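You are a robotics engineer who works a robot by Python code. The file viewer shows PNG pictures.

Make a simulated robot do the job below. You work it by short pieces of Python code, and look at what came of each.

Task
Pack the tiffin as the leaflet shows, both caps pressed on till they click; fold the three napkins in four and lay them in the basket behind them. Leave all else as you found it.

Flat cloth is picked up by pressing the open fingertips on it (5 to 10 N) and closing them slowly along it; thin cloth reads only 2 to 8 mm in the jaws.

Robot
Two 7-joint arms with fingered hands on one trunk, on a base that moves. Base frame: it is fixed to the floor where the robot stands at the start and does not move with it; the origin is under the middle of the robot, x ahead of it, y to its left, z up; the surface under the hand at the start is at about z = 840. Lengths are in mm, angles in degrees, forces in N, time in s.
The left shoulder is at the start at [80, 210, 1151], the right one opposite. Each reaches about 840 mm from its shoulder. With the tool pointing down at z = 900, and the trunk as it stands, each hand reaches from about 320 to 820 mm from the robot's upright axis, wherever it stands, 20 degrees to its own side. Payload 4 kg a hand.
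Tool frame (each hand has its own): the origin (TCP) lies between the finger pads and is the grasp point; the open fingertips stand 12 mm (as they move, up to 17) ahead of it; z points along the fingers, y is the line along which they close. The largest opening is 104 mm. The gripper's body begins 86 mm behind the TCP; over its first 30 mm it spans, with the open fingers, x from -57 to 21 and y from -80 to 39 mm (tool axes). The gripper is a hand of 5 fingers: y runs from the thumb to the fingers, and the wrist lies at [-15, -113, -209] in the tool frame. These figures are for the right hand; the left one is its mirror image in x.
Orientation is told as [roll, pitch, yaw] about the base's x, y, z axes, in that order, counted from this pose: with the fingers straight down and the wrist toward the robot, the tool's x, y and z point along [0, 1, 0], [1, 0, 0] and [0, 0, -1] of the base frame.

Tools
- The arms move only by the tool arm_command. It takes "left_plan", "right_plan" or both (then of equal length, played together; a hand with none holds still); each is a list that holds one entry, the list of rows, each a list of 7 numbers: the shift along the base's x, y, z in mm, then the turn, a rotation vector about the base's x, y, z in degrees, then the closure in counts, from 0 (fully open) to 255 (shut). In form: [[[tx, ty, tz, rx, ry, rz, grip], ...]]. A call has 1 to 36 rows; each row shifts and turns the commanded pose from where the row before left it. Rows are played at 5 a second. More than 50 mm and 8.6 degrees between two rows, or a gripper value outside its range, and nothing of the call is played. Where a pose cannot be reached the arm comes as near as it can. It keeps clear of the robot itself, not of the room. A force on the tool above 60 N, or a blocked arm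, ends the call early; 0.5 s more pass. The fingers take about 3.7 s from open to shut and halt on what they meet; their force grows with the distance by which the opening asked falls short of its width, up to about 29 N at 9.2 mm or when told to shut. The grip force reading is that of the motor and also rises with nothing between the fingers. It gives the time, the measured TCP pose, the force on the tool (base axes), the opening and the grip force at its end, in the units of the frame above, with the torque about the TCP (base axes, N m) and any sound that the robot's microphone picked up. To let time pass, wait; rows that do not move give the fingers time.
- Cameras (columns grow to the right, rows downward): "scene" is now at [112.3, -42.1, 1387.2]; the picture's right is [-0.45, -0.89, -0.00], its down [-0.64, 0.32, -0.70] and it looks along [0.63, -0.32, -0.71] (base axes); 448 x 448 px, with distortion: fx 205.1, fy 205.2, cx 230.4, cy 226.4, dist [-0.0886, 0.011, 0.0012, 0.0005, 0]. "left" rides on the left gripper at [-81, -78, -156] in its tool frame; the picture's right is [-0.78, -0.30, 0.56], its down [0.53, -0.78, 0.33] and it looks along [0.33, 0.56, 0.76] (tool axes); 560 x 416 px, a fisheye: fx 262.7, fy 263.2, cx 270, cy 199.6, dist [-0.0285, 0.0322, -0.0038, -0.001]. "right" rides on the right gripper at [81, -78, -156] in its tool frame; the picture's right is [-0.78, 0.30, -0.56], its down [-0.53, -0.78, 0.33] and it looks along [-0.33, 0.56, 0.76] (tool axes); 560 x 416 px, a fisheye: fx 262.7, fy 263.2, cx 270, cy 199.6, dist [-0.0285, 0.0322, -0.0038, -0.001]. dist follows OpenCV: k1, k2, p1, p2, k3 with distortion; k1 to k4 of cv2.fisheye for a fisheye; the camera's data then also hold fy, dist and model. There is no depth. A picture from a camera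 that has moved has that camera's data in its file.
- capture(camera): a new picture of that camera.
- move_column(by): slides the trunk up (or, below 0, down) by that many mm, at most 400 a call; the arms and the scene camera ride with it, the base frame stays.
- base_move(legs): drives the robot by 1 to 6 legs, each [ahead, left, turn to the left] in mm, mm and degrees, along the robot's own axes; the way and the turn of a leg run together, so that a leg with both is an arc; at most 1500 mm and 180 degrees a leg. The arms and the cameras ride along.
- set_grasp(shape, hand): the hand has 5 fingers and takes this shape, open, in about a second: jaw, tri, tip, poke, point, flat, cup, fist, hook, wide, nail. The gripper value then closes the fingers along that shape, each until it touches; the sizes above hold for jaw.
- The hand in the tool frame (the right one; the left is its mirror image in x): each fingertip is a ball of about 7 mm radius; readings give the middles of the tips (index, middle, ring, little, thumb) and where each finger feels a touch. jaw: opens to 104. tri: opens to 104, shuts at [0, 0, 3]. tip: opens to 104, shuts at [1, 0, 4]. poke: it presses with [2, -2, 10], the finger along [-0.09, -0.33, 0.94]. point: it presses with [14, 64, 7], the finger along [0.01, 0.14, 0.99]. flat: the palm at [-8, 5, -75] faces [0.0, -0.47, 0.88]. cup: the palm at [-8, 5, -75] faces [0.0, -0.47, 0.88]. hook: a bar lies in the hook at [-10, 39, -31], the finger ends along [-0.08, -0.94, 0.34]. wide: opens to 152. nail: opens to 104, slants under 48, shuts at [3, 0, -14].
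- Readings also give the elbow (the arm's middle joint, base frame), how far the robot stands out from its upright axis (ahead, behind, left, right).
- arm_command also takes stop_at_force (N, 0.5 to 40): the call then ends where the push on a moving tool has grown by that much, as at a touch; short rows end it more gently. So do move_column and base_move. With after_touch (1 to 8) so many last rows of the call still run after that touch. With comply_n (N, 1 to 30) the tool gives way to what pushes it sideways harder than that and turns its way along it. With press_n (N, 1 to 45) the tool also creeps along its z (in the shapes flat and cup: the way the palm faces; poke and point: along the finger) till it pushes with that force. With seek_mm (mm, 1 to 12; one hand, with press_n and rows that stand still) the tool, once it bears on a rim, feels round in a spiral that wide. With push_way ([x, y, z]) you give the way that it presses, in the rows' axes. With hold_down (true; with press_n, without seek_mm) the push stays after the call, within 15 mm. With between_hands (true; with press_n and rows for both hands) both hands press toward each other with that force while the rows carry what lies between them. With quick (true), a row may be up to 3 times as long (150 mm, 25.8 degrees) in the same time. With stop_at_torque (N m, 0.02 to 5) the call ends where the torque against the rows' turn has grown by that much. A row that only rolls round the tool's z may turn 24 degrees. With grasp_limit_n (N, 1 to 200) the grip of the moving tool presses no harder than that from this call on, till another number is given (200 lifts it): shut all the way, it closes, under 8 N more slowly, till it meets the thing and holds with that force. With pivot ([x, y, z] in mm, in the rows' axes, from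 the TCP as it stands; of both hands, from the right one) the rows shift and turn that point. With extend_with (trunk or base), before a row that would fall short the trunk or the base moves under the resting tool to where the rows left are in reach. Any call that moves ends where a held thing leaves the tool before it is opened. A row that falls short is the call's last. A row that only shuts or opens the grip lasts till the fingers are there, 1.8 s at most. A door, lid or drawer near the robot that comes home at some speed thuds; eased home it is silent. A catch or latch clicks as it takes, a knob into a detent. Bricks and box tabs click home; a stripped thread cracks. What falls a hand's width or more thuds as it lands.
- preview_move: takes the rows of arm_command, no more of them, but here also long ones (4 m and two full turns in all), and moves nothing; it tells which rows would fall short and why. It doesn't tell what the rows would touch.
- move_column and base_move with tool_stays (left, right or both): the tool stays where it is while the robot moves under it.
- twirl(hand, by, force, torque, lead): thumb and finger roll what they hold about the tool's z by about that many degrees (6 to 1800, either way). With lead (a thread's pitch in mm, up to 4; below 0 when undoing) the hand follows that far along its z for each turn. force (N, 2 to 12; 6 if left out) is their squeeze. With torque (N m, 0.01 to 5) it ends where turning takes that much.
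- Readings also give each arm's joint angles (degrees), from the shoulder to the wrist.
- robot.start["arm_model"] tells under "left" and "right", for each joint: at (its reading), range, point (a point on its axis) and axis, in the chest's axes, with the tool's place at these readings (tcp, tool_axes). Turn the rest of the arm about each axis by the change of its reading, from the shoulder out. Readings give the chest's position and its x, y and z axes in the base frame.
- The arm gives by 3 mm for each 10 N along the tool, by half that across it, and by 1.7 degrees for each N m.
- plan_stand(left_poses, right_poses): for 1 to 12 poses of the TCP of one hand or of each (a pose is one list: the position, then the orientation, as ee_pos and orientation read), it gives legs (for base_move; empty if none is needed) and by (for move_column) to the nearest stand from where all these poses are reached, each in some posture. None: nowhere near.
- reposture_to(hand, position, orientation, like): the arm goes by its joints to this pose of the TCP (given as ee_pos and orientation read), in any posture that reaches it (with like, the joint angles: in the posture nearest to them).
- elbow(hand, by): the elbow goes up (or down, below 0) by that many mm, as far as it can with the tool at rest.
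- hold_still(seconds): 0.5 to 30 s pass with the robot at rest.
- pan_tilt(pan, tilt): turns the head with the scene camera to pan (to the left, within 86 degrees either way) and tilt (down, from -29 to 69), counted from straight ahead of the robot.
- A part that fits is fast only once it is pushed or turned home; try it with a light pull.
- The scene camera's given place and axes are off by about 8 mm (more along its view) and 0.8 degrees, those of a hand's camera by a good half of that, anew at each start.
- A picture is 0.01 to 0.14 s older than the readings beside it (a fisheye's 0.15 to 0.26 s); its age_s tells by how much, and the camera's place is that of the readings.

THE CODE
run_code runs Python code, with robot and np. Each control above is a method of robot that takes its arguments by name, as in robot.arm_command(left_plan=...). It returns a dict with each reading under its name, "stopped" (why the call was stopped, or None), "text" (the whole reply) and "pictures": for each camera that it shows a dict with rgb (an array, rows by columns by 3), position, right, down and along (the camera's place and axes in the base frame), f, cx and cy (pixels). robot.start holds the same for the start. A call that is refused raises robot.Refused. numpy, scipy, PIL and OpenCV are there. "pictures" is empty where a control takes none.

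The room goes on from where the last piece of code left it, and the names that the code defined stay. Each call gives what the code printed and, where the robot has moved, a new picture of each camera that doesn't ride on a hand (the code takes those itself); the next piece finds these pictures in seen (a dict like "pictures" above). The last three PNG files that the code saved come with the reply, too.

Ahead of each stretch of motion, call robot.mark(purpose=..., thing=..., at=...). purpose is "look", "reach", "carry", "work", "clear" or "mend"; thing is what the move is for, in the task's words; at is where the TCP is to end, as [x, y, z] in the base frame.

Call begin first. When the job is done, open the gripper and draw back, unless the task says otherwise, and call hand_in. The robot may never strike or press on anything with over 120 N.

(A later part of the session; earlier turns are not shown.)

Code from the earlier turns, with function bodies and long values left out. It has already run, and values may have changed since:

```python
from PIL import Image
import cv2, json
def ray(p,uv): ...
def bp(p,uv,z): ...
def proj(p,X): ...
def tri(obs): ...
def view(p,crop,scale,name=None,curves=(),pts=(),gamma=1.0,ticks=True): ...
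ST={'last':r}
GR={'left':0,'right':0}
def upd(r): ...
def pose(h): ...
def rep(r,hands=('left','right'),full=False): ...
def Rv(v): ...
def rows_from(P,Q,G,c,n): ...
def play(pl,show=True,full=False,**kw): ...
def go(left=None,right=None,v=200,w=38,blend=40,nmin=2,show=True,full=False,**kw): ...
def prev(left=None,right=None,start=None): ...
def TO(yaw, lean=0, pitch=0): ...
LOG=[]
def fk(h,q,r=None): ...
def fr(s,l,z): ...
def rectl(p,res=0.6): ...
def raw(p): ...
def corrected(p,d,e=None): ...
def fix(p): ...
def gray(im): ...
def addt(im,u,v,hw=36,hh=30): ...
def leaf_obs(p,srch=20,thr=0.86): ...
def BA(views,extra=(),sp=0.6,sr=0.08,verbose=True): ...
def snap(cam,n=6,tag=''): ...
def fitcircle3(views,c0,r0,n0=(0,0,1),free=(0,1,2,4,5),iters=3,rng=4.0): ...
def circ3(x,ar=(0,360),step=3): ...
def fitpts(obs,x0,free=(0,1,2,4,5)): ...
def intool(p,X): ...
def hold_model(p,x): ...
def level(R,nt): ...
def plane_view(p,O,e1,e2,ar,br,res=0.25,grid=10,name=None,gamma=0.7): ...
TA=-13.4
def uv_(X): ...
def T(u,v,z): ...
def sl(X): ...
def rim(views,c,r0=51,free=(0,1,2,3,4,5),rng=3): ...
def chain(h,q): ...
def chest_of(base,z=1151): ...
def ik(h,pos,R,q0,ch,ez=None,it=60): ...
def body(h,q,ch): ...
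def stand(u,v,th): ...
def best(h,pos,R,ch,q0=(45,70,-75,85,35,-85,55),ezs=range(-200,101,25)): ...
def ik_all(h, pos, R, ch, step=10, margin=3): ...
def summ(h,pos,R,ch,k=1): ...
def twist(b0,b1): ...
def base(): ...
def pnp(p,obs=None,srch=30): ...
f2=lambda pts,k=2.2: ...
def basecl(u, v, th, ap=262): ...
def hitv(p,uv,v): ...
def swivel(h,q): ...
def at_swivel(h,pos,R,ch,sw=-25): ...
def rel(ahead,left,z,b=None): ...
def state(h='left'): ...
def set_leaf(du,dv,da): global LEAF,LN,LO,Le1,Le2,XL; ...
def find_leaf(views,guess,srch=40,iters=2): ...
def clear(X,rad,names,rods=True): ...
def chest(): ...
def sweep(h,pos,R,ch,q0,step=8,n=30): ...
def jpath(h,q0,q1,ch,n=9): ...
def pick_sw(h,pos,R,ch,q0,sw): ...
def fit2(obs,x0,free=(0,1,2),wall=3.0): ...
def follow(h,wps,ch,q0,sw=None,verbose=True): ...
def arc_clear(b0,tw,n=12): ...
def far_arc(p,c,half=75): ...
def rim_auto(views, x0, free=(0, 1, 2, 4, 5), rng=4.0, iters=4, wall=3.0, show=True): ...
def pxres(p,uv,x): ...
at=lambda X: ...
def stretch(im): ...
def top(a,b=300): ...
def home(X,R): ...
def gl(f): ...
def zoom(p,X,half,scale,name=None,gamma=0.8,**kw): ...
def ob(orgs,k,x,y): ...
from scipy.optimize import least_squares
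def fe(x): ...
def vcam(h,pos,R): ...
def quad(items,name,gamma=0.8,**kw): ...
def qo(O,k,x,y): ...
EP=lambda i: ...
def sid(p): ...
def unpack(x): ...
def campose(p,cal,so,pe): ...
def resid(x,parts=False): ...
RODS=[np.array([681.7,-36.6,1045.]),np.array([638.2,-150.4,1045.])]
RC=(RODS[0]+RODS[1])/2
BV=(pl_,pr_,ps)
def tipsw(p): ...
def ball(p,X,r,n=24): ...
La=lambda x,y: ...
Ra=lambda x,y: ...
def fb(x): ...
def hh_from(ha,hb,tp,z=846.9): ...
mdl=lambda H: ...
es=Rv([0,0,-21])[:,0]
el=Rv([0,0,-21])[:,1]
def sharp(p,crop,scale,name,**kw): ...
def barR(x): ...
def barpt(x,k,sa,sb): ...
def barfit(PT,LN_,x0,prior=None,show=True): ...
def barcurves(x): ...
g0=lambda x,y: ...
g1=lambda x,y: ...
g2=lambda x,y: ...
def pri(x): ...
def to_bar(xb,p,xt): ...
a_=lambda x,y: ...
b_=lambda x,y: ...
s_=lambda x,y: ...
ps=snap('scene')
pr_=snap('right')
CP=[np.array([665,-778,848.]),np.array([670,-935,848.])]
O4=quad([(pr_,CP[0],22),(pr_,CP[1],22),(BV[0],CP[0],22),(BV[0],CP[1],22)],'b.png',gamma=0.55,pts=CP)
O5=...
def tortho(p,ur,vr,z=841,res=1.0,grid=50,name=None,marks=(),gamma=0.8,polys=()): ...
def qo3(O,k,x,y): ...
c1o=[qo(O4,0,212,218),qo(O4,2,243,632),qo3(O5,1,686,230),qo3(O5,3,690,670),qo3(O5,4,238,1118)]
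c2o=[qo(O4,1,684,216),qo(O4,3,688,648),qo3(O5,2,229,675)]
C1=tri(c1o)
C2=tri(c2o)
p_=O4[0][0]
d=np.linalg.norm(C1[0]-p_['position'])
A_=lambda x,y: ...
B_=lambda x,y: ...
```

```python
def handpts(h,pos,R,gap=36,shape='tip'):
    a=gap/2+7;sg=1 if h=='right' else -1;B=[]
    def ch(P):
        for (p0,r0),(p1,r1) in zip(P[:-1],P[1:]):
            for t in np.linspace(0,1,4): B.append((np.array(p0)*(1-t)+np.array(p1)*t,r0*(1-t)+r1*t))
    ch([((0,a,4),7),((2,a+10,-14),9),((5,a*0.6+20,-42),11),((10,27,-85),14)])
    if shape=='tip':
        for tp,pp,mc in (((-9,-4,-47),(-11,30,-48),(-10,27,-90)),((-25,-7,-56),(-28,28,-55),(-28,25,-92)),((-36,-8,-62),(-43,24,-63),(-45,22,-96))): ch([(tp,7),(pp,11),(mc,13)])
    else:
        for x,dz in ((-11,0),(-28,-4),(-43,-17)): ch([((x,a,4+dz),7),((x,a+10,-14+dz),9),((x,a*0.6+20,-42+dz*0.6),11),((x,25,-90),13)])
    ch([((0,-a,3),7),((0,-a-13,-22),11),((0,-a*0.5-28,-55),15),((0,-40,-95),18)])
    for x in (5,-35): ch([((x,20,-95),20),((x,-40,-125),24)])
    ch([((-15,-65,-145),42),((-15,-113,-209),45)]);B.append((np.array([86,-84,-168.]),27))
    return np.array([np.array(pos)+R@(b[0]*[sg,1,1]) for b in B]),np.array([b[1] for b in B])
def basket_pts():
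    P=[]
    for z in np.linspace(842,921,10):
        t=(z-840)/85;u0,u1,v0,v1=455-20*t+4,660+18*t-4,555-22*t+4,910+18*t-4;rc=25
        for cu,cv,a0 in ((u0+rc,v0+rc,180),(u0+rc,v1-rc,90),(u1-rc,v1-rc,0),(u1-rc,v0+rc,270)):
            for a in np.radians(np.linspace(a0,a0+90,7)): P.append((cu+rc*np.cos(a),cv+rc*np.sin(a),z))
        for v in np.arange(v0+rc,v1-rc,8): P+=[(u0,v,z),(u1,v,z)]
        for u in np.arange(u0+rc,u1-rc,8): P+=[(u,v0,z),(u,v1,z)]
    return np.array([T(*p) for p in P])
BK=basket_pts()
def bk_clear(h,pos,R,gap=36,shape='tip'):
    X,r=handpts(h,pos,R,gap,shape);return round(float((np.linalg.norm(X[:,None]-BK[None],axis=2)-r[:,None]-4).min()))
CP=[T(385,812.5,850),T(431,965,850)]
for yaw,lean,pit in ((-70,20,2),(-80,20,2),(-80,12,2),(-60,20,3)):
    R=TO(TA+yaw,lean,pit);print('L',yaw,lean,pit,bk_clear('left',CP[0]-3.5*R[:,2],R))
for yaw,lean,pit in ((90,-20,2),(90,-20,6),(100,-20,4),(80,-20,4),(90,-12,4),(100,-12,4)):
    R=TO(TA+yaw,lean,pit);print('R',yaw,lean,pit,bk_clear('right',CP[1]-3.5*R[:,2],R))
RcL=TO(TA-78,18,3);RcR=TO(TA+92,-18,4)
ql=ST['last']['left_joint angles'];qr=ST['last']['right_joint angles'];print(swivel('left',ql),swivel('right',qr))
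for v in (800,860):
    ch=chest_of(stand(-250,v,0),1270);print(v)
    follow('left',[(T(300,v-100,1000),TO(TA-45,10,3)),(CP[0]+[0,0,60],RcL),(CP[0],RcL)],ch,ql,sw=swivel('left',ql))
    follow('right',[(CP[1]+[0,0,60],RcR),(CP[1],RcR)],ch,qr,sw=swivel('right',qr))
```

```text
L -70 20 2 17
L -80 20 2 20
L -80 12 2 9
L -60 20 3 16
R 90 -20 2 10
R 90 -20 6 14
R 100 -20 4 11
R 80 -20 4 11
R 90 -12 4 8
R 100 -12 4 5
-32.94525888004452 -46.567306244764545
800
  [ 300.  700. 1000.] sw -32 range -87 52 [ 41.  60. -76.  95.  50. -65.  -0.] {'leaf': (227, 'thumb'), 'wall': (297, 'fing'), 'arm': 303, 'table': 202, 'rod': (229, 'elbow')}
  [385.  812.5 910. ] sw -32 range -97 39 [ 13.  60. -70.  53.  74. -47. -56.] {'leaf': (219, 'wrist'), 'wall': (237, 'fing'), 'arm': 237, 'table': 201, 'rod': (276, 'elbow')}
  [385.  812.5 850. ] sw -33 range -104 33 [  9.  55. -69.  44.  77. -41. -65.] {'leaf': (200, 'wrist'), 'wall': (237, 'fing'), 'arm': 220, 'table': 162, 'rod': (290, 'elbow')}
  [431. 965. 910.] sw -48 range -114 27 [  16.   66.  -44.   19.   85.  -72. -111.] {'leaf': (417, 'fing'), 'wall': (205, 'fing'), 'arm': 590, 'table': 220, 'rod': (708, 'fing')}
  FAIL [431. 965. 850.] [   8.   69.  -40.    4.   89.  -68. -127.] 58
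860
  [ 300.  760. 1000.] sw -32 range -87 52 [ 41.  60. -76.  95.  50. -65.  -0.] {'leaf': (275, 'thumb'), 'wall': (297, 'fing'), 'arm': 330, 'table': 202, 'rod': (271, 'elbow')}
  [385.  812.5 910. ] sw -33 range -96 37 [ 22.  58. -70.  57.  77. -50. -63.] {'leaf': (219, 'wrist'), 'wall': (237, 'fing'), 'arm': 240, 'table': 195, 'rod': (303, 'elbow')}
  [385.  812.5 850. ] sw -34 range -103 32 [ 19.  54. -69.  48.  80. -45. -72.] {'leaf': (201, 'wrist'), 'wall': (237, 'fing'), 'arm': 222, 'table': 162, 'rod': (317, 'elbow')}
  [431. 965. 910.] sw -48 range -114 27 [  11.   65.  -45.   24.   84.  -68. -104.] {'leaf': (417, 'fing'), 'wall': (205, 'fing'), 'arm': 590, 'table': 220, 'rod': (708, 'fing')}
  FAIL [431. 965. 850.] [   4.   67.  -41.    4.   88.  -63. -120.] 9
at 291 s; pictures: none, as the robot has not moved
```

```python
S3=stand(-190,830,0);ch=chest_of(S3,1270)
follow('left',[(CP[0],RcL)],ch,ql,sw=swivel('left',ql));follow('right',[(CP[1],RcR)],ch,qr,sw=swivel('right',qr))
robot.mark(purpose='reach',thing='the two caps',at=[float(v) for v in CP[0]])
r=upd(robot.set_grasp(shape='tip',hand='left'));GR['left']=0
tw_=twist(base(),S3);print(tw_)
r=upd(robot.base_move(legs=[[float(v) for v in tw_]]));rep(r,full=True)
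print(uv_(np.r_[base()[:2],0]),TA-base()[2],uv_(pose('left')[0]),uv_(pose('right')[0]))
ps=snap('scene');pl_=snap('left');pr_=snap('right');CV0=(ps,pl_,pr_)
tortho(ps,(-30,700),(400,1200),res=0.9,name='a.png');view(pr_,(0,0,560,416),1.6,'b.png',pts=CP)
prev(left=[(CP[0]+[0,0,70],RcL),(CP[0],RcL)],right=[(CP[1]+[0,0,70],RcR),(CP[1],RcR)]);
```

```text
[385.  812.5 850. ] sw -33 range -87 35 [ 26.  50. -79.  66.  67. -42. -54.] {'leaf': (201, 'wrist'), 'wall': (237, 'fing'), 'arm': 214, 'table': 162, 'rod': (253, 'elbow')}
  [431. 965. 850.] sw -49 range -107 27 [  24.   51.  -51.   42.   81.  -66. -103.] {'leaf': (418, 'fing'), 'wall': (205, 'fing'), 'arm': 584, 'table': 160, 'rod': (708, 'fing')}
[  62.8 -356.3    0.3]
left pos [590.4, -468.1, 1134.9] ori [-0.2, -1.2, -24.3] F [0.1, 0.5, -0.3] T [-0.09, -0.03, 0.04] gap 95.1 gf 0.0
   tips [[0.2, 58.9, 2.2], [8.9, -2.8, -46.9], [25.3, -8.0, -56.2], [36.1, -8.6, -62.1], [0.0, -60.3, 1.8]] 
    q [75.7, 71.8, -58.6, 118.0, 71.7, -90.2, 20.2] elbow [344.0, -210.0, 1167.0]
right pos [486.7, -992.9, 1021.2] ori [-0.4, -7.8, 42.7] F [0.5, 0.6, -0.4] T [0.04, 0.04, -0.04] gap 42.3 gf 0.1
   tips [[-0.3, 28.0, 4.6], [-7.6, -3.0, -46.7], [-24.9, -6.5, -55.1], [-35.9, -8.8, -61.0], [-0.4, -29.0, 2.8]] 
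    q [73.2, 48.6, -64.7, 102.1, 80.5, -83.5, -41.1] elbow [128.0, -1097.0, 1066.0]
t 294.2 base [103.9, -656.9, -13.3] chest [105.3, -651.4, 1270.3]
[-186.3  826.5    0. ] -0.09999999999999964 [ 243.2  530.1 1134.9] [ 264.  1064.6 1021.2]
every row is in reach
left fingertips at the last pose, as now bent (base frame): [[662.0, -837.0, 851.0], [657.0, -772.0, 898.0], [670.0, -767.0, 911.0], [678.0, -766.0, 920.0], [665.0, -718.0, 845.0]]
right fingertips at the last pose, as now bent (base frame): [[679.0, -910.0, 847.0], [664.0, -942.0, 896.0], [677.0, -950.0, 908.0], [685.0, -953.0, 918.0], [668.0, -966.0, 844.0]]
at 304 s; pictures: scene, a.png, b.png
```

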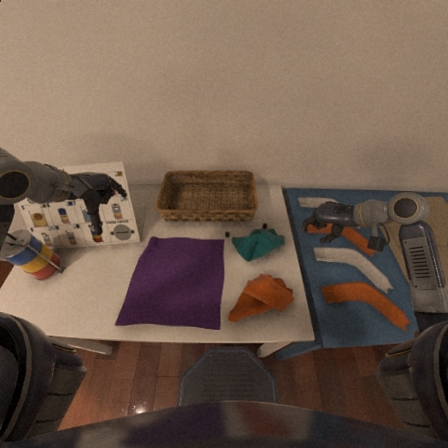

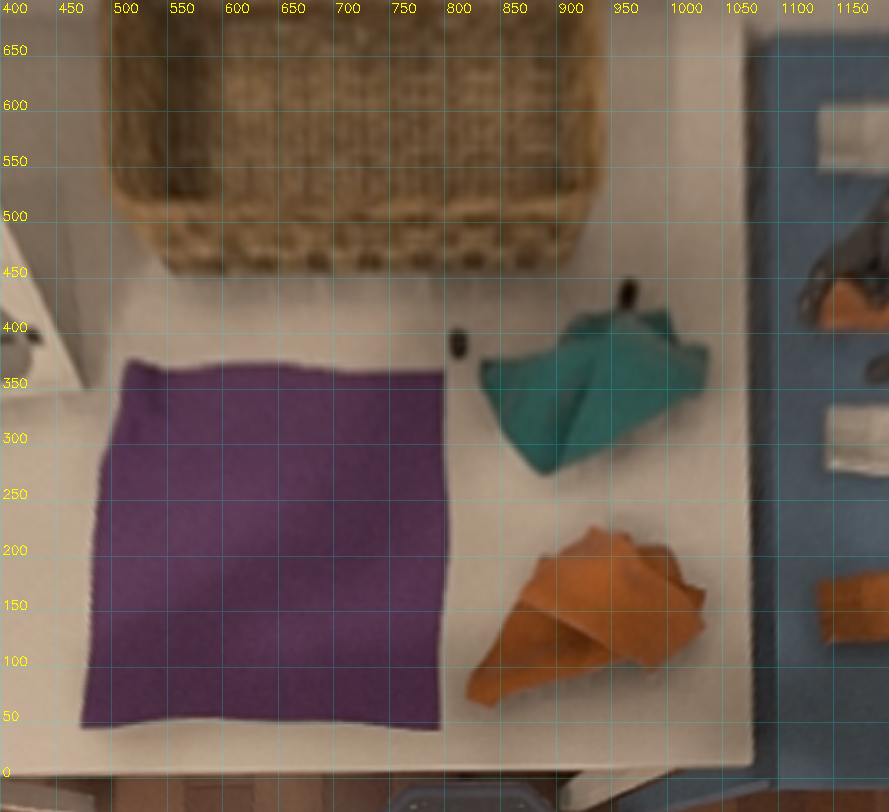

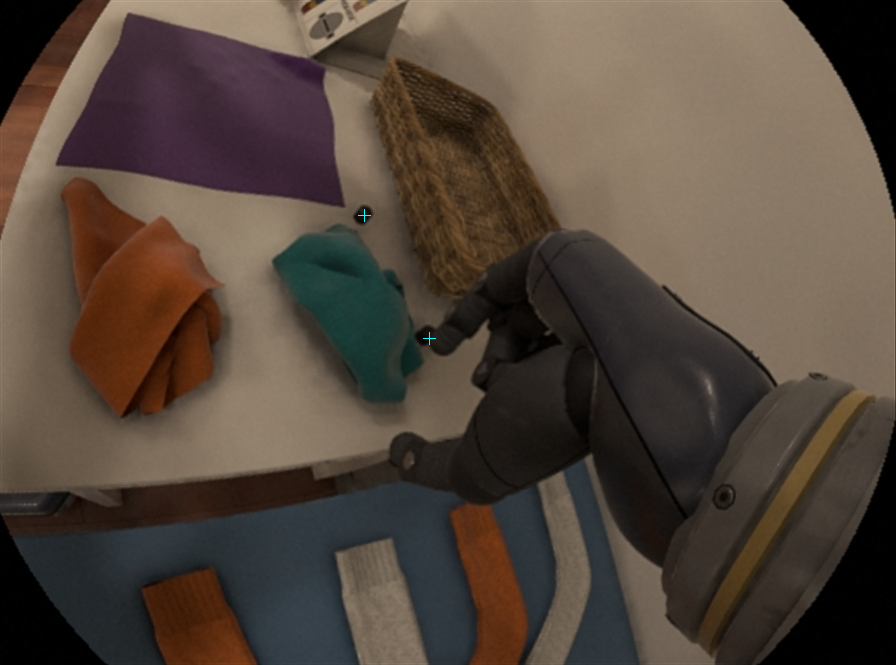

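```python
O6=quad([(ps,CP[0],10),(ps,CP[1],10),(pr_,CP[0],20),(pr_,CP[1],20)],'c.png',gamma=0.6,pts=CP)
PL=CP[0]-62*RcL[:,2];PR=CP[1]-62*RcR[:,2]+[0,0,5]
r=go(left=[(T(310,740,1010),TO(TA-55,10,3),140),(PL,RcL,168)],right=[(T(370,1000,960),TO(TA+80,-12,5),160),(PR,RcR,168)],v=180,w=32,full=True)
ps=snap('scene');pl_=snap('left');pr_=snap('right');CV1=(ps,pl_,pr_)
O7=quad([(pl_,CP[0],30),(pl_,CP[1],22),(pr_,CP[0],22),(pr_,CP[1],30)],'a.png',gamma=0.6,pts=CP)
view(pr_,(0,0,560,416),1.6,'b.png');
```

```text
> left joints allow a turn about the tool's z of: [140.0, -210.0]
  > right joints allow a turn about the tool's z of: [260.0, -100.0]
left pos [643.9, -775.0, 909.3] ori [18.1, -3.1, -91.5] F [0.4, 2.9, 2.1] T [-0.17, 0.25, 0.06] gap 34.4 gf 0.0
   tips [[-0.2, 24.9, 4.1], [9.5, -4.6, -47.5], [25.1, -6.4, -54.9], [36.1, -8.6, -62.1], [-0.3, -26.3, 3.1]] 
    q [30.0, 57.8, -85.8, 79.0, 66.0, -44.7, -39.2] elbow [466.0, -376.0, 1109.0]
right pos [652.2, -938.2, 912.8] ori [-17.8, -4.1, 78.6] F [0.2, 2.7, 0.6] T [-0.53, 0.13, 0.06] gap 36.5 gf 0.1
   tips [[1.2, 25.2, 4.1], [-9.3, -3.2, -47.3], [-25.1, -6.9, -55.8], [-35.7, -8.7, -61.4], [-0.3, -25.6, 2.3]] 
    q [36.3, 55.1, -63.9, 59.1, 86.6, -68.4, -90.7] elbow [276.0, -1072.0, 1091.0]
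t 309.2 base [103.9, -657.2, -13.4] chest [106.7, -655.3, 1270.3]
at 309 s; pictures: scene, c.png, a.png, b.png
```

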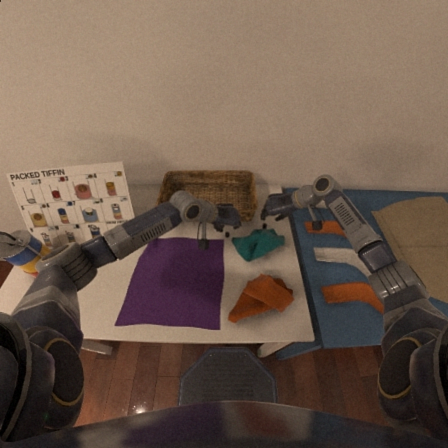

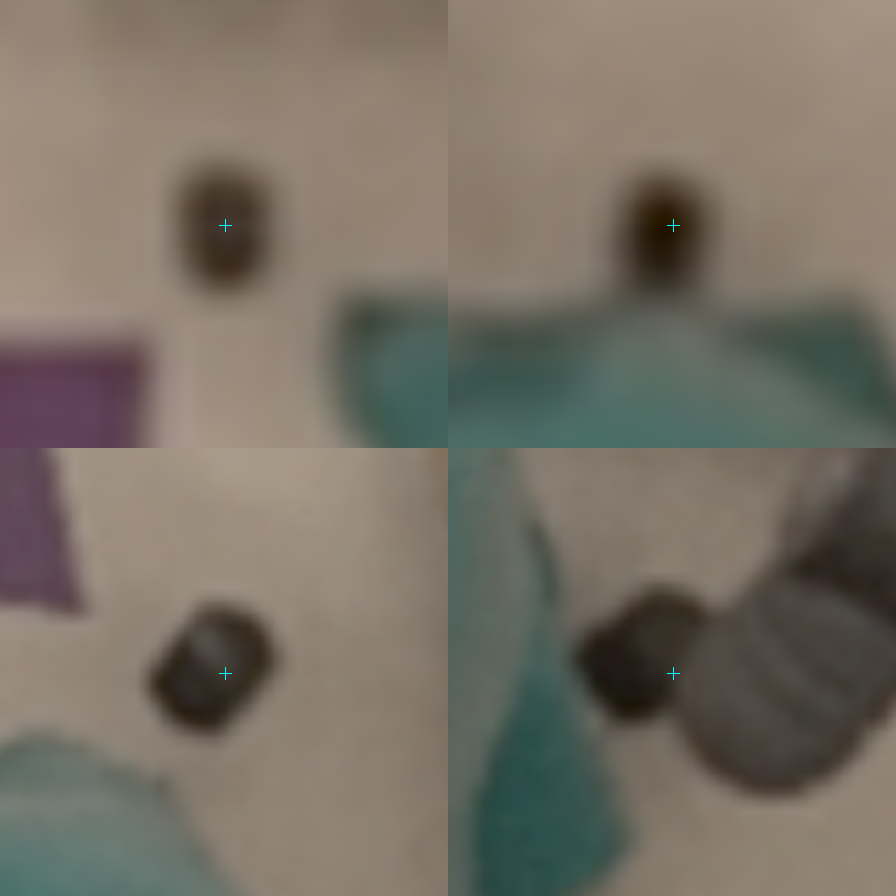

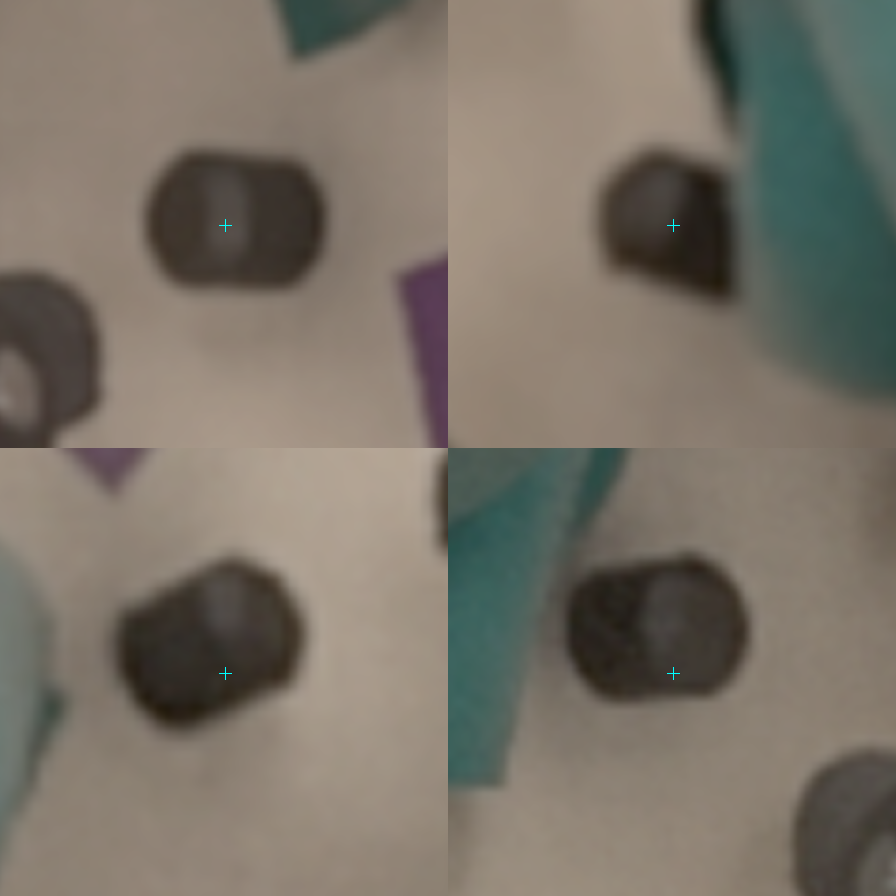

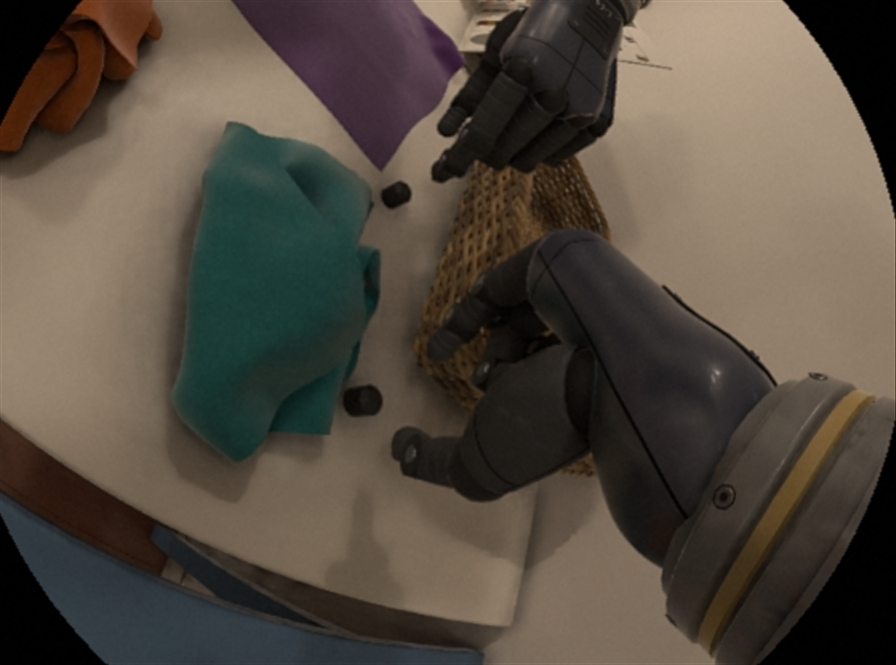

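```python
from scipy.ndimage import map_coordinates
from scipy.spatial import ConvexHull
def blob_edge(p,c,angs,rmax=16):
    g=p['rgb'].astype(float).sum(2);out=[]
    for a in np.radians(angs):
        t=np.arange(2,rmax,0.1);xs=c[0]+t*np.cos(a);ys=c[1]+t*np.sin(a)
        v=map_coordinates(g,[ys,xs],order=3);d=np.gradient(v);k=int(np.argmax(d));out.append((xs[k],ys[k]))
    return np.array(out)
def cap_pts(c,r,h,ax=(0,0),bev=2.5):
    a=np.linspace(0,2*np.pi,36,endpoint=False);R=Rv([ax[0],ax[1],0])
    P=np.vstack([np.c_[rr*np.cos(a),rr*np.sin(a),np.full(36,z)] for rr,z in ((r,0),(r,h-bev),(r-bev*1.4,h))])
    return np.array(c)+P@R.T
def hull_d(p,P,E):
    H=ConvexHull(proj(p,P));return (E@H.equations[:,:2].T+H.equations[:,2]).max(1)
def cen(O,k,x,y): return np.array(qo(O,k,x,y)[1])
E1=[(pl_,blob_edge(pl_,cen(O7,0,236,220),np.arange(0,360,15))),(pr_,blob_edge(pr_,cen(O7,2,211,642),np.arange(0,360,15),13))]
E2=[(pl_,blob_edge(pl_,cen(O7,1,670,222),np.arange(80,290,15),11)),(pr_,blob_edge(pr_,cen(O7,3,658,628),np.r_[np.arange(-130,150,15)]))]
def fcap(x,E): return np.concatenate([hull_d(p,cap_pts(x[:3],x[3],x[4]),e) for p,e in E])
CF=[]
for E,c in ((E1,CP[0]),(E2,CP[1])):
    s=least_squares(fcap,[c[0],c[1],840,8.5,17],args=(E,),loss='soft_l1',f_scale=0.3);print(s.x,uv_(s.x[:3]),np.round(np.std(s.fun),2));CF.append(s.x)
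for E,k,x in ((E1,0,CF[0]),(E2,1,CF[1])):
    s=least_squares(lambda y:fcap(np.r_[y,x[2:]],[E[k]]),x[:2],loss='soft_l1',f_scale=0.3);print('own camera only',s.x)
quad([(pl_,CP[0],30),(pl_,CP[1],22),(pr_,CP[0],22),(pr_,CP[1],30)],'a.png',gamma=0.6,curves=[cap_pts(x[:3],x[3],x[4]) for x in CF]);
```

```text
[ 659.6 -774.3  843.6    8.4   17.6] [381.5 811.9 843.6] 0.41
[ 668.3 -930.4  842.6    8.8   17.8] [426.2 961.7 842.6] 0.48
own camera only [ 660.1 -774.6]
own camera only [ 667.8 -930.5]
at 309 s; pictures: a.png
```

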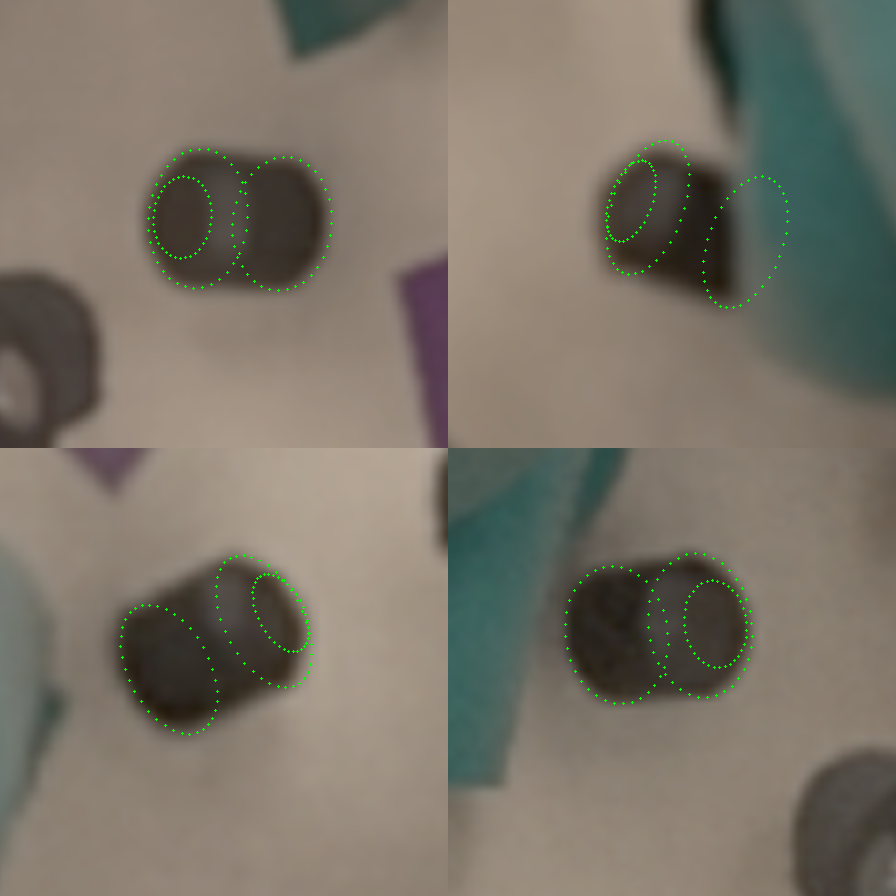

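```python
eu=T(1,0,0)-T(0,0,0);ev=T(0,1,0)-T(0,0,0)
CG=[np.r_[CF[0][:2],850.3]+0.8*eu,np.r_[CF[1][:2],850.3]+0.8*eu]
GL=CG[0]-3.4*RcL[:,2];GRr=CG[1]-3.4*RcR[:,2]
print(bk_clear('left',GL,RcL),bk_clear('right',GRr,RcR))
r=go(left=[(GL-22*RcL[:,2],RcL,172),(GL,RcL,178)],right=[(GRr+[0,0,25],RcR,172),(GRr,RcR,178)],v=60,blend=12,stop_at_force=8,full=False)
r=play({'left':[[0,0,0,0,0,0,255]]*3,'right':[[0,0,0,0,0,0,255]]*3},grasp_limit_n=14,full=True)
pl_=snap('left');pr_=snap('right');CV2=(pl_,pr_)
O8=quad([(pl_,CG[0],40),(pl_,CG[1],22),(pr_,CG[0],22),(pr_,CG[1],40)],'a.png',gamma=0.5,curves=[cap_pts(x[:3],x[3],x[4]) for x in CF]);
```

```text
19 9
  > left joints allow a turn about the tool's z of: [100.0, -200.0]
  > right joints allow a turn about the tool's z of: [240.0, -60.0]
left pos [658.6, -774.6, 854.0] ori [18.2, -3.1, -91.4] F [-0.3, 3.1, 4.5] T [-0.14, 0.15, 0.08] gap 31.6 gf 0.0
    left_touch [None, None, None, None, [-3.0, -28.4, 12.4]]
right pos [667.9, -930.0, 854.3] ori [-17.9, -4.1, 78.6] F [0.3, 1.1, 2.3] T [-0.5, 0.21, 0.12] gap 29.3 gf 0.1
    right_touch [None, None, None, None, [3.1, -25.9, 11.7]]
t 312.4 base [103.9, -657.2, -13.4] chest [106.1, -655.1, 1270.3]
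  > left joints allow a turn about the tool's z of: [100.0, -200.0]
  > right joints allow a turn about the tool's z of: [240.0, -60.0]
left pos [659.3, -773.8, 853.5] ori [18.1, -3.1, -91.4] F [-0.1, 1.9, 4.0] T [-0.17, 0.17, 0.02] gap 13.7 gf 6.9
    left_mean force [0.24, 2.88, 3.94]
    left_touch [[-1.7, 6.7, 3.7], None, None, None, [-0.4, -13.6, 4.9]]
   tips [[-0.8, 12.0, 4.8], [8.2, -3.1, -59.1], [25.2, -4.3, -65.7], [36.6, -6.4, -71.6], [0.3, -15.5, 3.5]] 
    q [27.3, 53.0, -85.5, 68.6, 69.2, -39.0, -49.4] elbow [456.0, -391.0, 1089.0]
right pos [668.1, -930.7, 853.9] ori [-17.8, -4.1, 78.6] F [0.4, 1.5, 1.9] T [-0.49, 0.2, 0.13] gap 12.0 gf 6.6
    right_mean force [0.08, 1.25, 1.96]
    right_touch [[1.5, 5.8, 3.7], None, None, None, [0.1, -12.9, 3.9]]
   tips [[1.8, 10.5, 4.0], [-8.7, -2.2, -59.4], [-25.8, -4.9, -65.0], [-36.6, -4.1, -69.6], [0.3, -16.8, 2.7]] 
    q [29.2, 52.5, -61.4, 46.6, 87.4, -63.5, -99.9] elbow [292.0, -1047.0, 1080.0]
t 315.2 base [103.9, -657.2, -13.4] chest [106.5, -655.4, 1270.3]
at 315 s; pictures: scene, a.png
```

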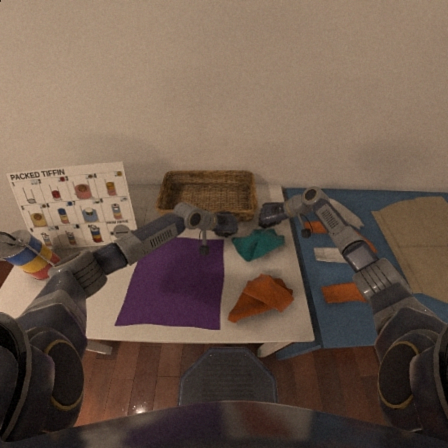

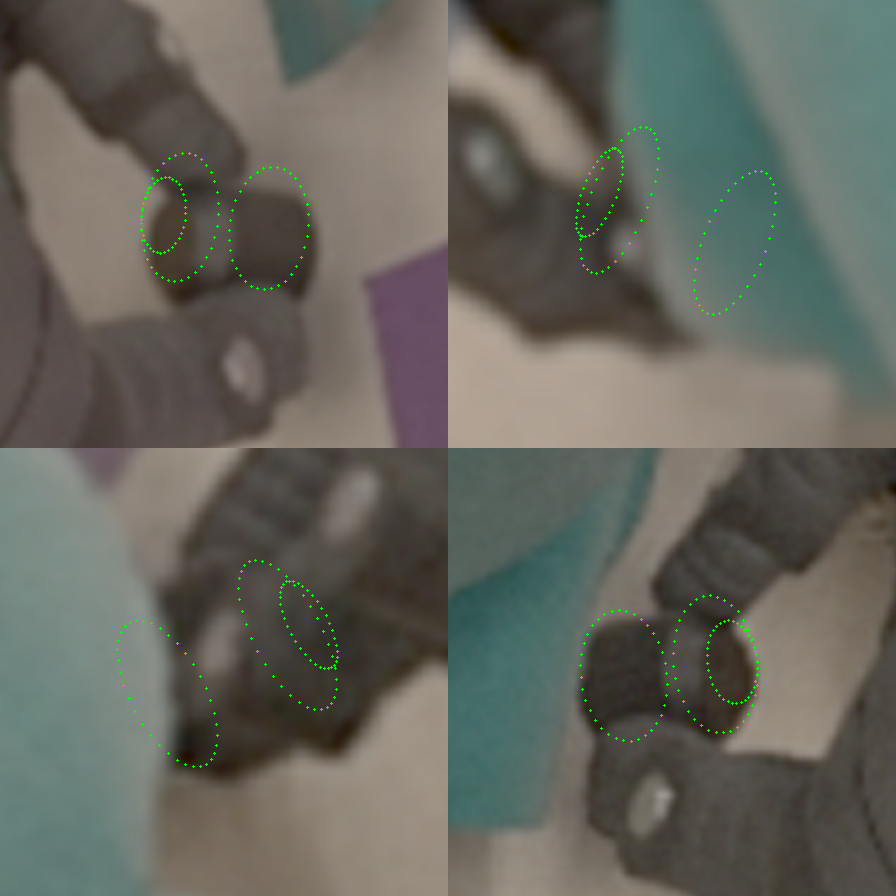

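```python
S4=stand(-255,290,0);ch=chest_of(S4,1270)
RpL=TO(-21-32,18,3);RpR=TO(-21+32,-18,4)
WL=RODS[0]+150*el-20*es+[0,0,70];WR=RODS[1]-30*el-10*es+[0,0,70]
ql=ST['last']['left_joint angles'];qr=ST['last']['right_joint angles']
follow('left',[(WL,RpL),(RODS[0]+[0,0,8],RpL)],ch,ql,sw=-35);follow('right',[(WR,RpR),(RODS[1]+[0,0,8],RpR)],ch,qr,sw=-45)
Upts=np.array([RC+el*l+[0,0,z-1045] for l,z in [(l,1068) for l in np.arange(-26,27,3)]+[(s*34,z) for s in (-1,1) for z in np.arange(1037,1062,3)]+[(s*31,1065) for s in (-1,1)]])
def u_clear(h,pos,R,gap=16):
    X,r=handpts(h,pos,R,gap);return round(float((np.linalg.norm(X[:,None]-Upts[None],axis=2)-r[:,None]-4).min()))
print('U clear',u_clear('left',RODS[0]+[0,0,3],RpL),u_clear('right',RODS[1]+[0,0,3],RpR),u_clear('left',RODS[0]+[0,0,3],RpL,30),u_clear('right',RODS[1]+[0,0,3],RpR,30))
def hh_clear(a,b):
    X,r=handpts('left',*a);Y,s=handpts('right',*b);return round(float((np.linalg.norm(X[:,None]-Y[None],axis=2)-r[:,None]-s[None]).min()))
for dl in (80,110,150):
    W=RODS[0]+dl*el-20*es+[0,0,30];p=vcam('left',W,RpL);print(dl,hh_clear((W,RpL),(RODS[1]+[0,0,20],RpR)),[(np.round(proj(p,X)),round(np.linalg.norm(X-p['position']))) for X in RODS])
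p=vcam('right',RODS[1]+[0,0,30],RpR);print([(np.round(proj(p,X)),round(np.linalg.norm(X-p['position']))) for X in RODS])
def torel(X,R,b_from,b_to):
    Rz=Rv([0,0,b_to[2]-b_from[2]]);return np.r_[b_to[:2],0]+Rz@(np.array(X)-np.r_[b_from[:2],0]),Rz@R
WL=RODS[0]+110*el-20*es+[0,0,70]
a=torel(WL,RpL,S4,base());b=torel(WR,RpR,S4,base());print(uv_(a[0]),uv_(b[0]),hh_clear(a,b))
prev(left=[(GL+[0,0,80],RcL),a],right=[(GRr+[0,0,80],RcR),b]);
```

```text
[ 232.1  -62.2 1115. ] sw -36 range -86 35 [ 77.  67. -60. 105.  74. -80. -28.] {'leaf': (142, 'fing'), 'wall': (366, 'fing'), 'arm': 368, 'table': 305, 'rod': (122, 'fing')}
  [ 232.1   89.1 1053. ] sw -33 range -88 40 [ 62.  60. -75. 117.  49. -76.  -1.] {'leaf': (100, 'fing'), 'wall': (366, 'fing'), 'arm': 311, 'table': 250, 'rod': (48, 'thumb')}
  [ 202.2  238.3 1115. ] sw -40 range -40 35 [  -6.   65.  -57.  101.   18. -113.   37.] {'leaf': (166, 'fing'), 'wall': (395, 'fing'), 'arm': 309, 'table': 223, 'rod': (69, 'fing')}
  [ 216.1  209.9 1053. ] sw -45 range -97 37 [ -10.   56.  -58.   94.    8. -104.   37.] {'leaf': (120, 'fing'), 'wall': (382, 'fing'), 'arm': 310, 'table': 185, 'rod': (48, 'thumb')}
U clear 5 5 9 9
80 22 [(array([318., 147.]), 221), (array([360.,  29.]), 262)]
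110 51 [(array([330., 115.]), 226), (array([368.,   6.]), 279)]
150 90 [(array([345.,  74.]), 238), (array([376., -20.]), 305)]
[(array([181., 106.]), 210), (array([238., 250.]), 210)]
[ 295.6  514.2 1115. ] [ 271.1  775.1 1115. ] 79
every row is in reach
left fingertips at the last pose, as now bent (base frame): [[653.0, -474.0, 1111.0], [633.0, -466.0, 1173.0], [643.0, -456.0, 1185.0], [650.0, -448.0, 1193.0], [636.0, -451.0, 1111.0]]
right fingertips at the last pose, as now bent (base frame): [[572.0, -711.0, 1111.0], [553.0, -703.0, 1173.0], [552.0, -718.0, 1183.0], [553.0, -727.0, 1192.0], [545.0, -717.0, 1110.0]]
at 315 s; pictures: scene
```

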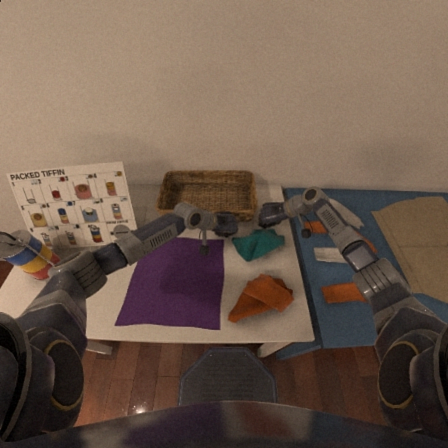

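```python
WL=RODS[0]-12*es+[0,0,62];WR=RODS[1]-85*el-5*es+[0,0,45]
p=vcam('right',WR,RpR);print([(np.round(proj(p,X)),round(np.linalg.norm(X-p['position']))) for X in RODS],hh_clear((RODS[0]+[0,0,10],RpL),(WR,RpR)))
robot.mark(purpose='carry',thing='the two caps',at=[float(v) for v in RODS[0]+[0,0,8]])
r=upd(robot.move_column(by=60));rep(r)
a=torel(WL,RpL,S4,base());b=torel(WR,RpR,S4,base())
Pl,Rl_=pose('left');Pr,Rr_=pose('right')
r=go(left=[(Pl-35*eu-25*ev+[0,0,80],TO(TA-68,18,3),255),(*a,255)],right=[(Pr-35*eu-10*ev+[0,0,80],TO(TA+75,-18,4),255),(*b,255)],v=170,w=32,blend=50,full=True)
pl_=snap('left');pr_=snap('right')
quad([(pl_,pl_['tcp'],40),(pr_,pr_['tcp'],40)],'a.png',gamma=0.5);
```

```text
[(array([149.,  33.]), 260), (array([190., 154.]), 216)] 31
left pos [659.2, -773.5, 912.3] ori [18.0, -3.0, -91.5] F [0.0, 2.8, 1.4] T [-0.22, 0.18, -0.06] gap 13.9 gf 6.5
    left_touch [[-1.3, 7.4, 3.6], None, None, None, [-1.0, -10.8, 2.9]]
right pos [668.1, -930.8, 912.6] ori [-18.1, -4.1, 78.6] F [0.3, 1.4, 0.6] T [-0.24, 0.17, 0.09] gap 12.0 gf 5.8
    right_touch [[0.9, 5.9, 4.7], None, None, None, [0.2, -11.8, 2.6]]
t 316.5 base [103.9, -657.2, -13.4] chest [107.2, -655.5, 1331.0]
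  > left joints allow a turn about the tool's z of: [200.0, -70.0]
  > right joints allow a turn about the tool's z of: [100.0, -220.0]
left pos [613.6, -570.8, 1108.6] ori [17.9, -3.0, -52.6] F [0.2, 1.9, 0.3] T [-0.19, 0.13, -0.15] gap 12.0 gf 6.2
    left_touch [[-1.4, 6.8, 4.7], None, None, None, [-0.1, -11.0, 3.4]]
   tips [[-0.6, 11.7, 3.6], [8.2, -3.1, -59.1], [25.2, -4.3, -65.7], [36.6, -4.6, -71.6], [-1.0, -17.3, 2.8]] 
    q [63.6, 61.3, -78.0, 119.1, 48.3, -74.7, 1.5] elbow [381.0, -254.0, 1183.0]
right pos [545.8, -765.2, 1090.5] ori [-17.9, -3.8, 11.1] F [0.7, 0.3, 1.8] T [-0.3, 0.28, 0.07] gap 11.3 gf 6.2
    right_touch [[1.1, 7.0, 3.8], None, None, None, [0.6, -10.7, 3.4]]
   tips [[1.8, 10.5, 4.0], [-8.7, -2.2, -59.4], [-24.8, -4.5, -66.4], [-36.6, -4.1, -69.6], [0.9, -17.1, 2.7]] 
    q [10.1, 48.4, -66.9, 110.1, 8.6, -103.1, 33.7] elbow [327.0, -981.0, 1126.0]
t 320.4 base [103.9, -657.2, -13.4] chest [106.4, -653.9, 1330.4]
at 320 s; pictures: scene, a.png
```

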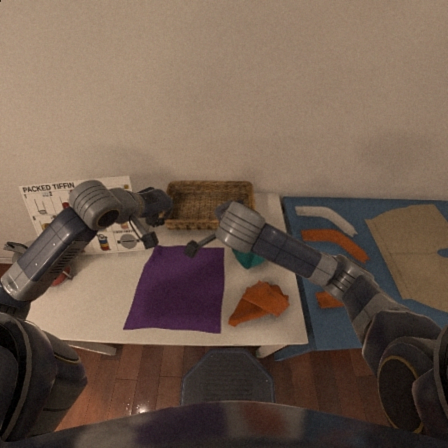

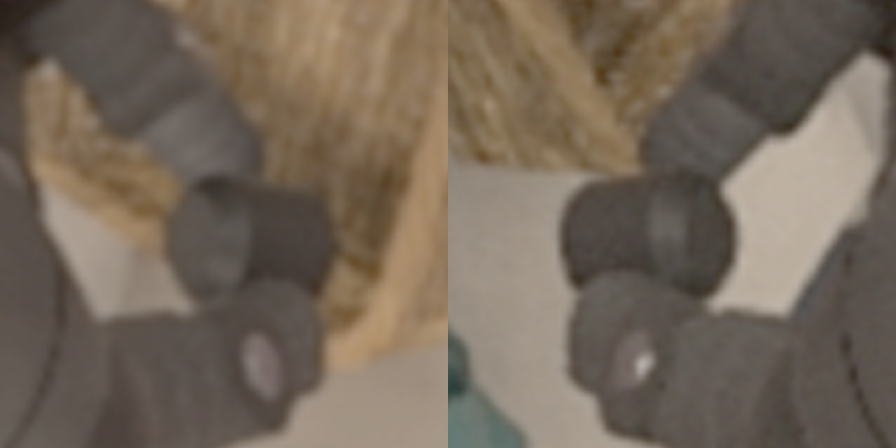

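```python
tw_=twist(base(),S4);print(tw_)
r=upd(robot.base_move(legs=[[float(v) for v in tw_]]));rep(r,full=False)
r=upd(robot.hold_still(seconds=1.0));rep(r)
ps=snap('scene');pl_=snap('left');pr_=snap('right');CW=(ps,pl_,pr_)
view(pl_,(0,0,560,416),1.6,'a.png',pts=RODS);view(pr_,(0,0,560,416),1.6,'b.png',pts=RODS)
O9=quad([(pl_,RODS[0],25),(pl_,RODS[1],25),(pr_,RODS[0],25),(pr_,RODS[1],25)],'c.png',gamma=0.7,pts=RODS);
```

```text
[-68.8 536.8   0. ]
left pos [668.9, -41.1, 1108.4] ori [17.8, -3.0, -52.9] F [-0.3, 1.7, 0.4] T [-0.09, -0.03, -0.01] gap 12.0 gf 5.9
    left_touch [[-1.7, 7.1, 4.1], None, None, None, [-0.2, -10.4, 3.2]]
right pos [600.6, -235.8, 1090.3] ori [-17.9, -3.7, 10.9] F [0.0, 1.5, -0.2] T [-0.32, -0.07, 0.35] gap 12.7 gf 6.1
    right_touch [[1.2, 5.9, 4.6], None, None, None, [0.3, -10.9, 3.2]]
t 324.2 base [153.3, -122.4, -13.5] chest [161.3, -122.0, 1330.4]
left pos [668.8, -42.1, 1108.5] ori [17.9, -3.0, -52.9] F [-0.1, 2.2, 0.8] T [-0.23, 0.14, -0.08] gap 12.0 gf 6.1
    left_mean force [-0.1, 2.11, 0.75]
    left_touch [[-1.1, 6.9, 4.1], None, None, None, [-0.1, -10.8, 2.9]]
right pos [600.5, -236.9, 1090.3] ori [-17.9, -3.8, 10.8] F [-0.4, 0.8, 0.9] T [-0.23, 0.02, 0.33] gap 12.5 gf 6.3
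    right_mean force [-0.35, 0.79, 0.68]
    right_touch [[0.8, 5.8, 4.1], None, None, None, [-0.6, -10.7, 3.2]]
t 325.2 base [153.3, -122.4, -13.5] chest [161.2, -123.0, 1330.4]
at 325 s; pictures: scene, a.png, b.png, c.png
```

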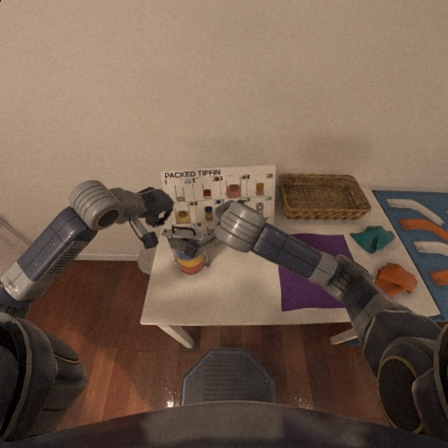

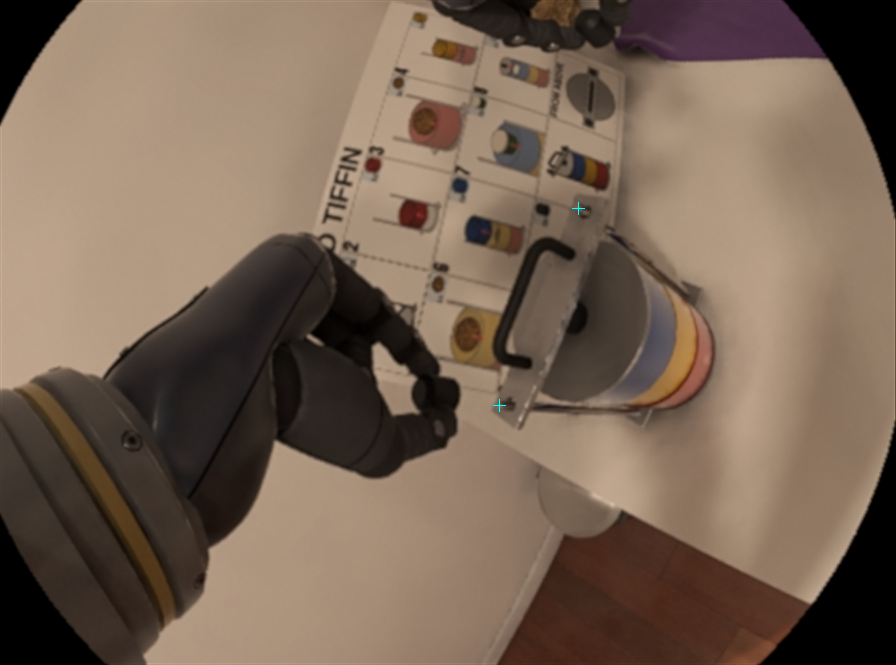

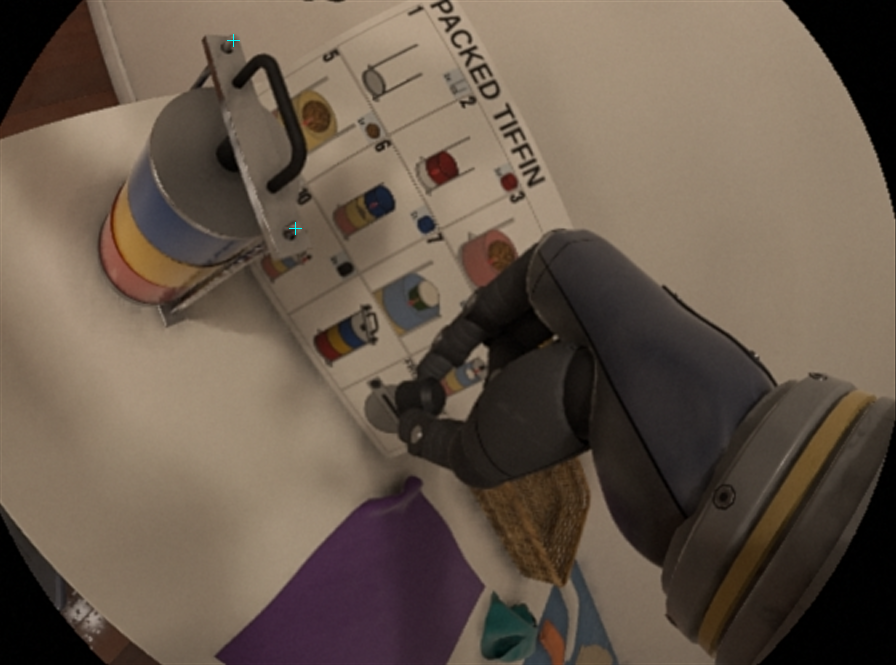

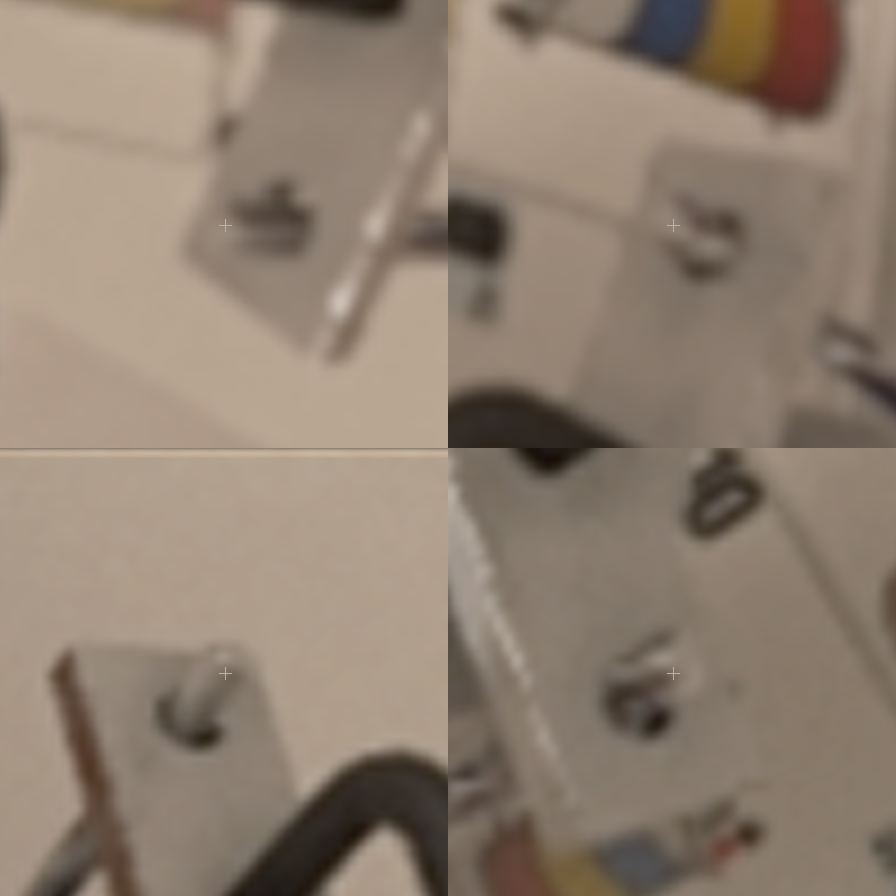

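```python
def quads(items,name,**kw):
    ims=[];O=[]
    for p,X,h in items:
        c=proj(p,np.array(X,float));crop=(c[0]-h,c[1]-h,c[0]+h,c[1]+h);im=sharp(p,crop,225/h,None,**kw);ims.append(im[:448,:448]);O.append((p,crop[:2],225/h))
    while len(ims)%2: ims.append(np.zeros_like(ims[0]))
    Image.fromarray(np.vstack([np.hstack(ims[i:i+2]) for i in range(0,len(ims),2)])).save(name);return O
O9=quads([(pl_,RODS[0]-[0,0,4],14),(pl_,RODS[1]-[0,0,4],14),(pr_,RODS[0]-[0,0,4],14),(pr_,RODS[1]-[0,0,4],14)],'a.png')
def capc(p): return p['tcp']+p['R']@[0,-2.5,3.8]
O10=quads([(pl_,capc(pl_),22),(pr_,capc(pr_),22),(pl_,capc(pr_),18),(CW[0],capc(pl_),10)],'b.png',gamma=0.7)
```

```text
at 325 s; pictures: a.png, b.png
```

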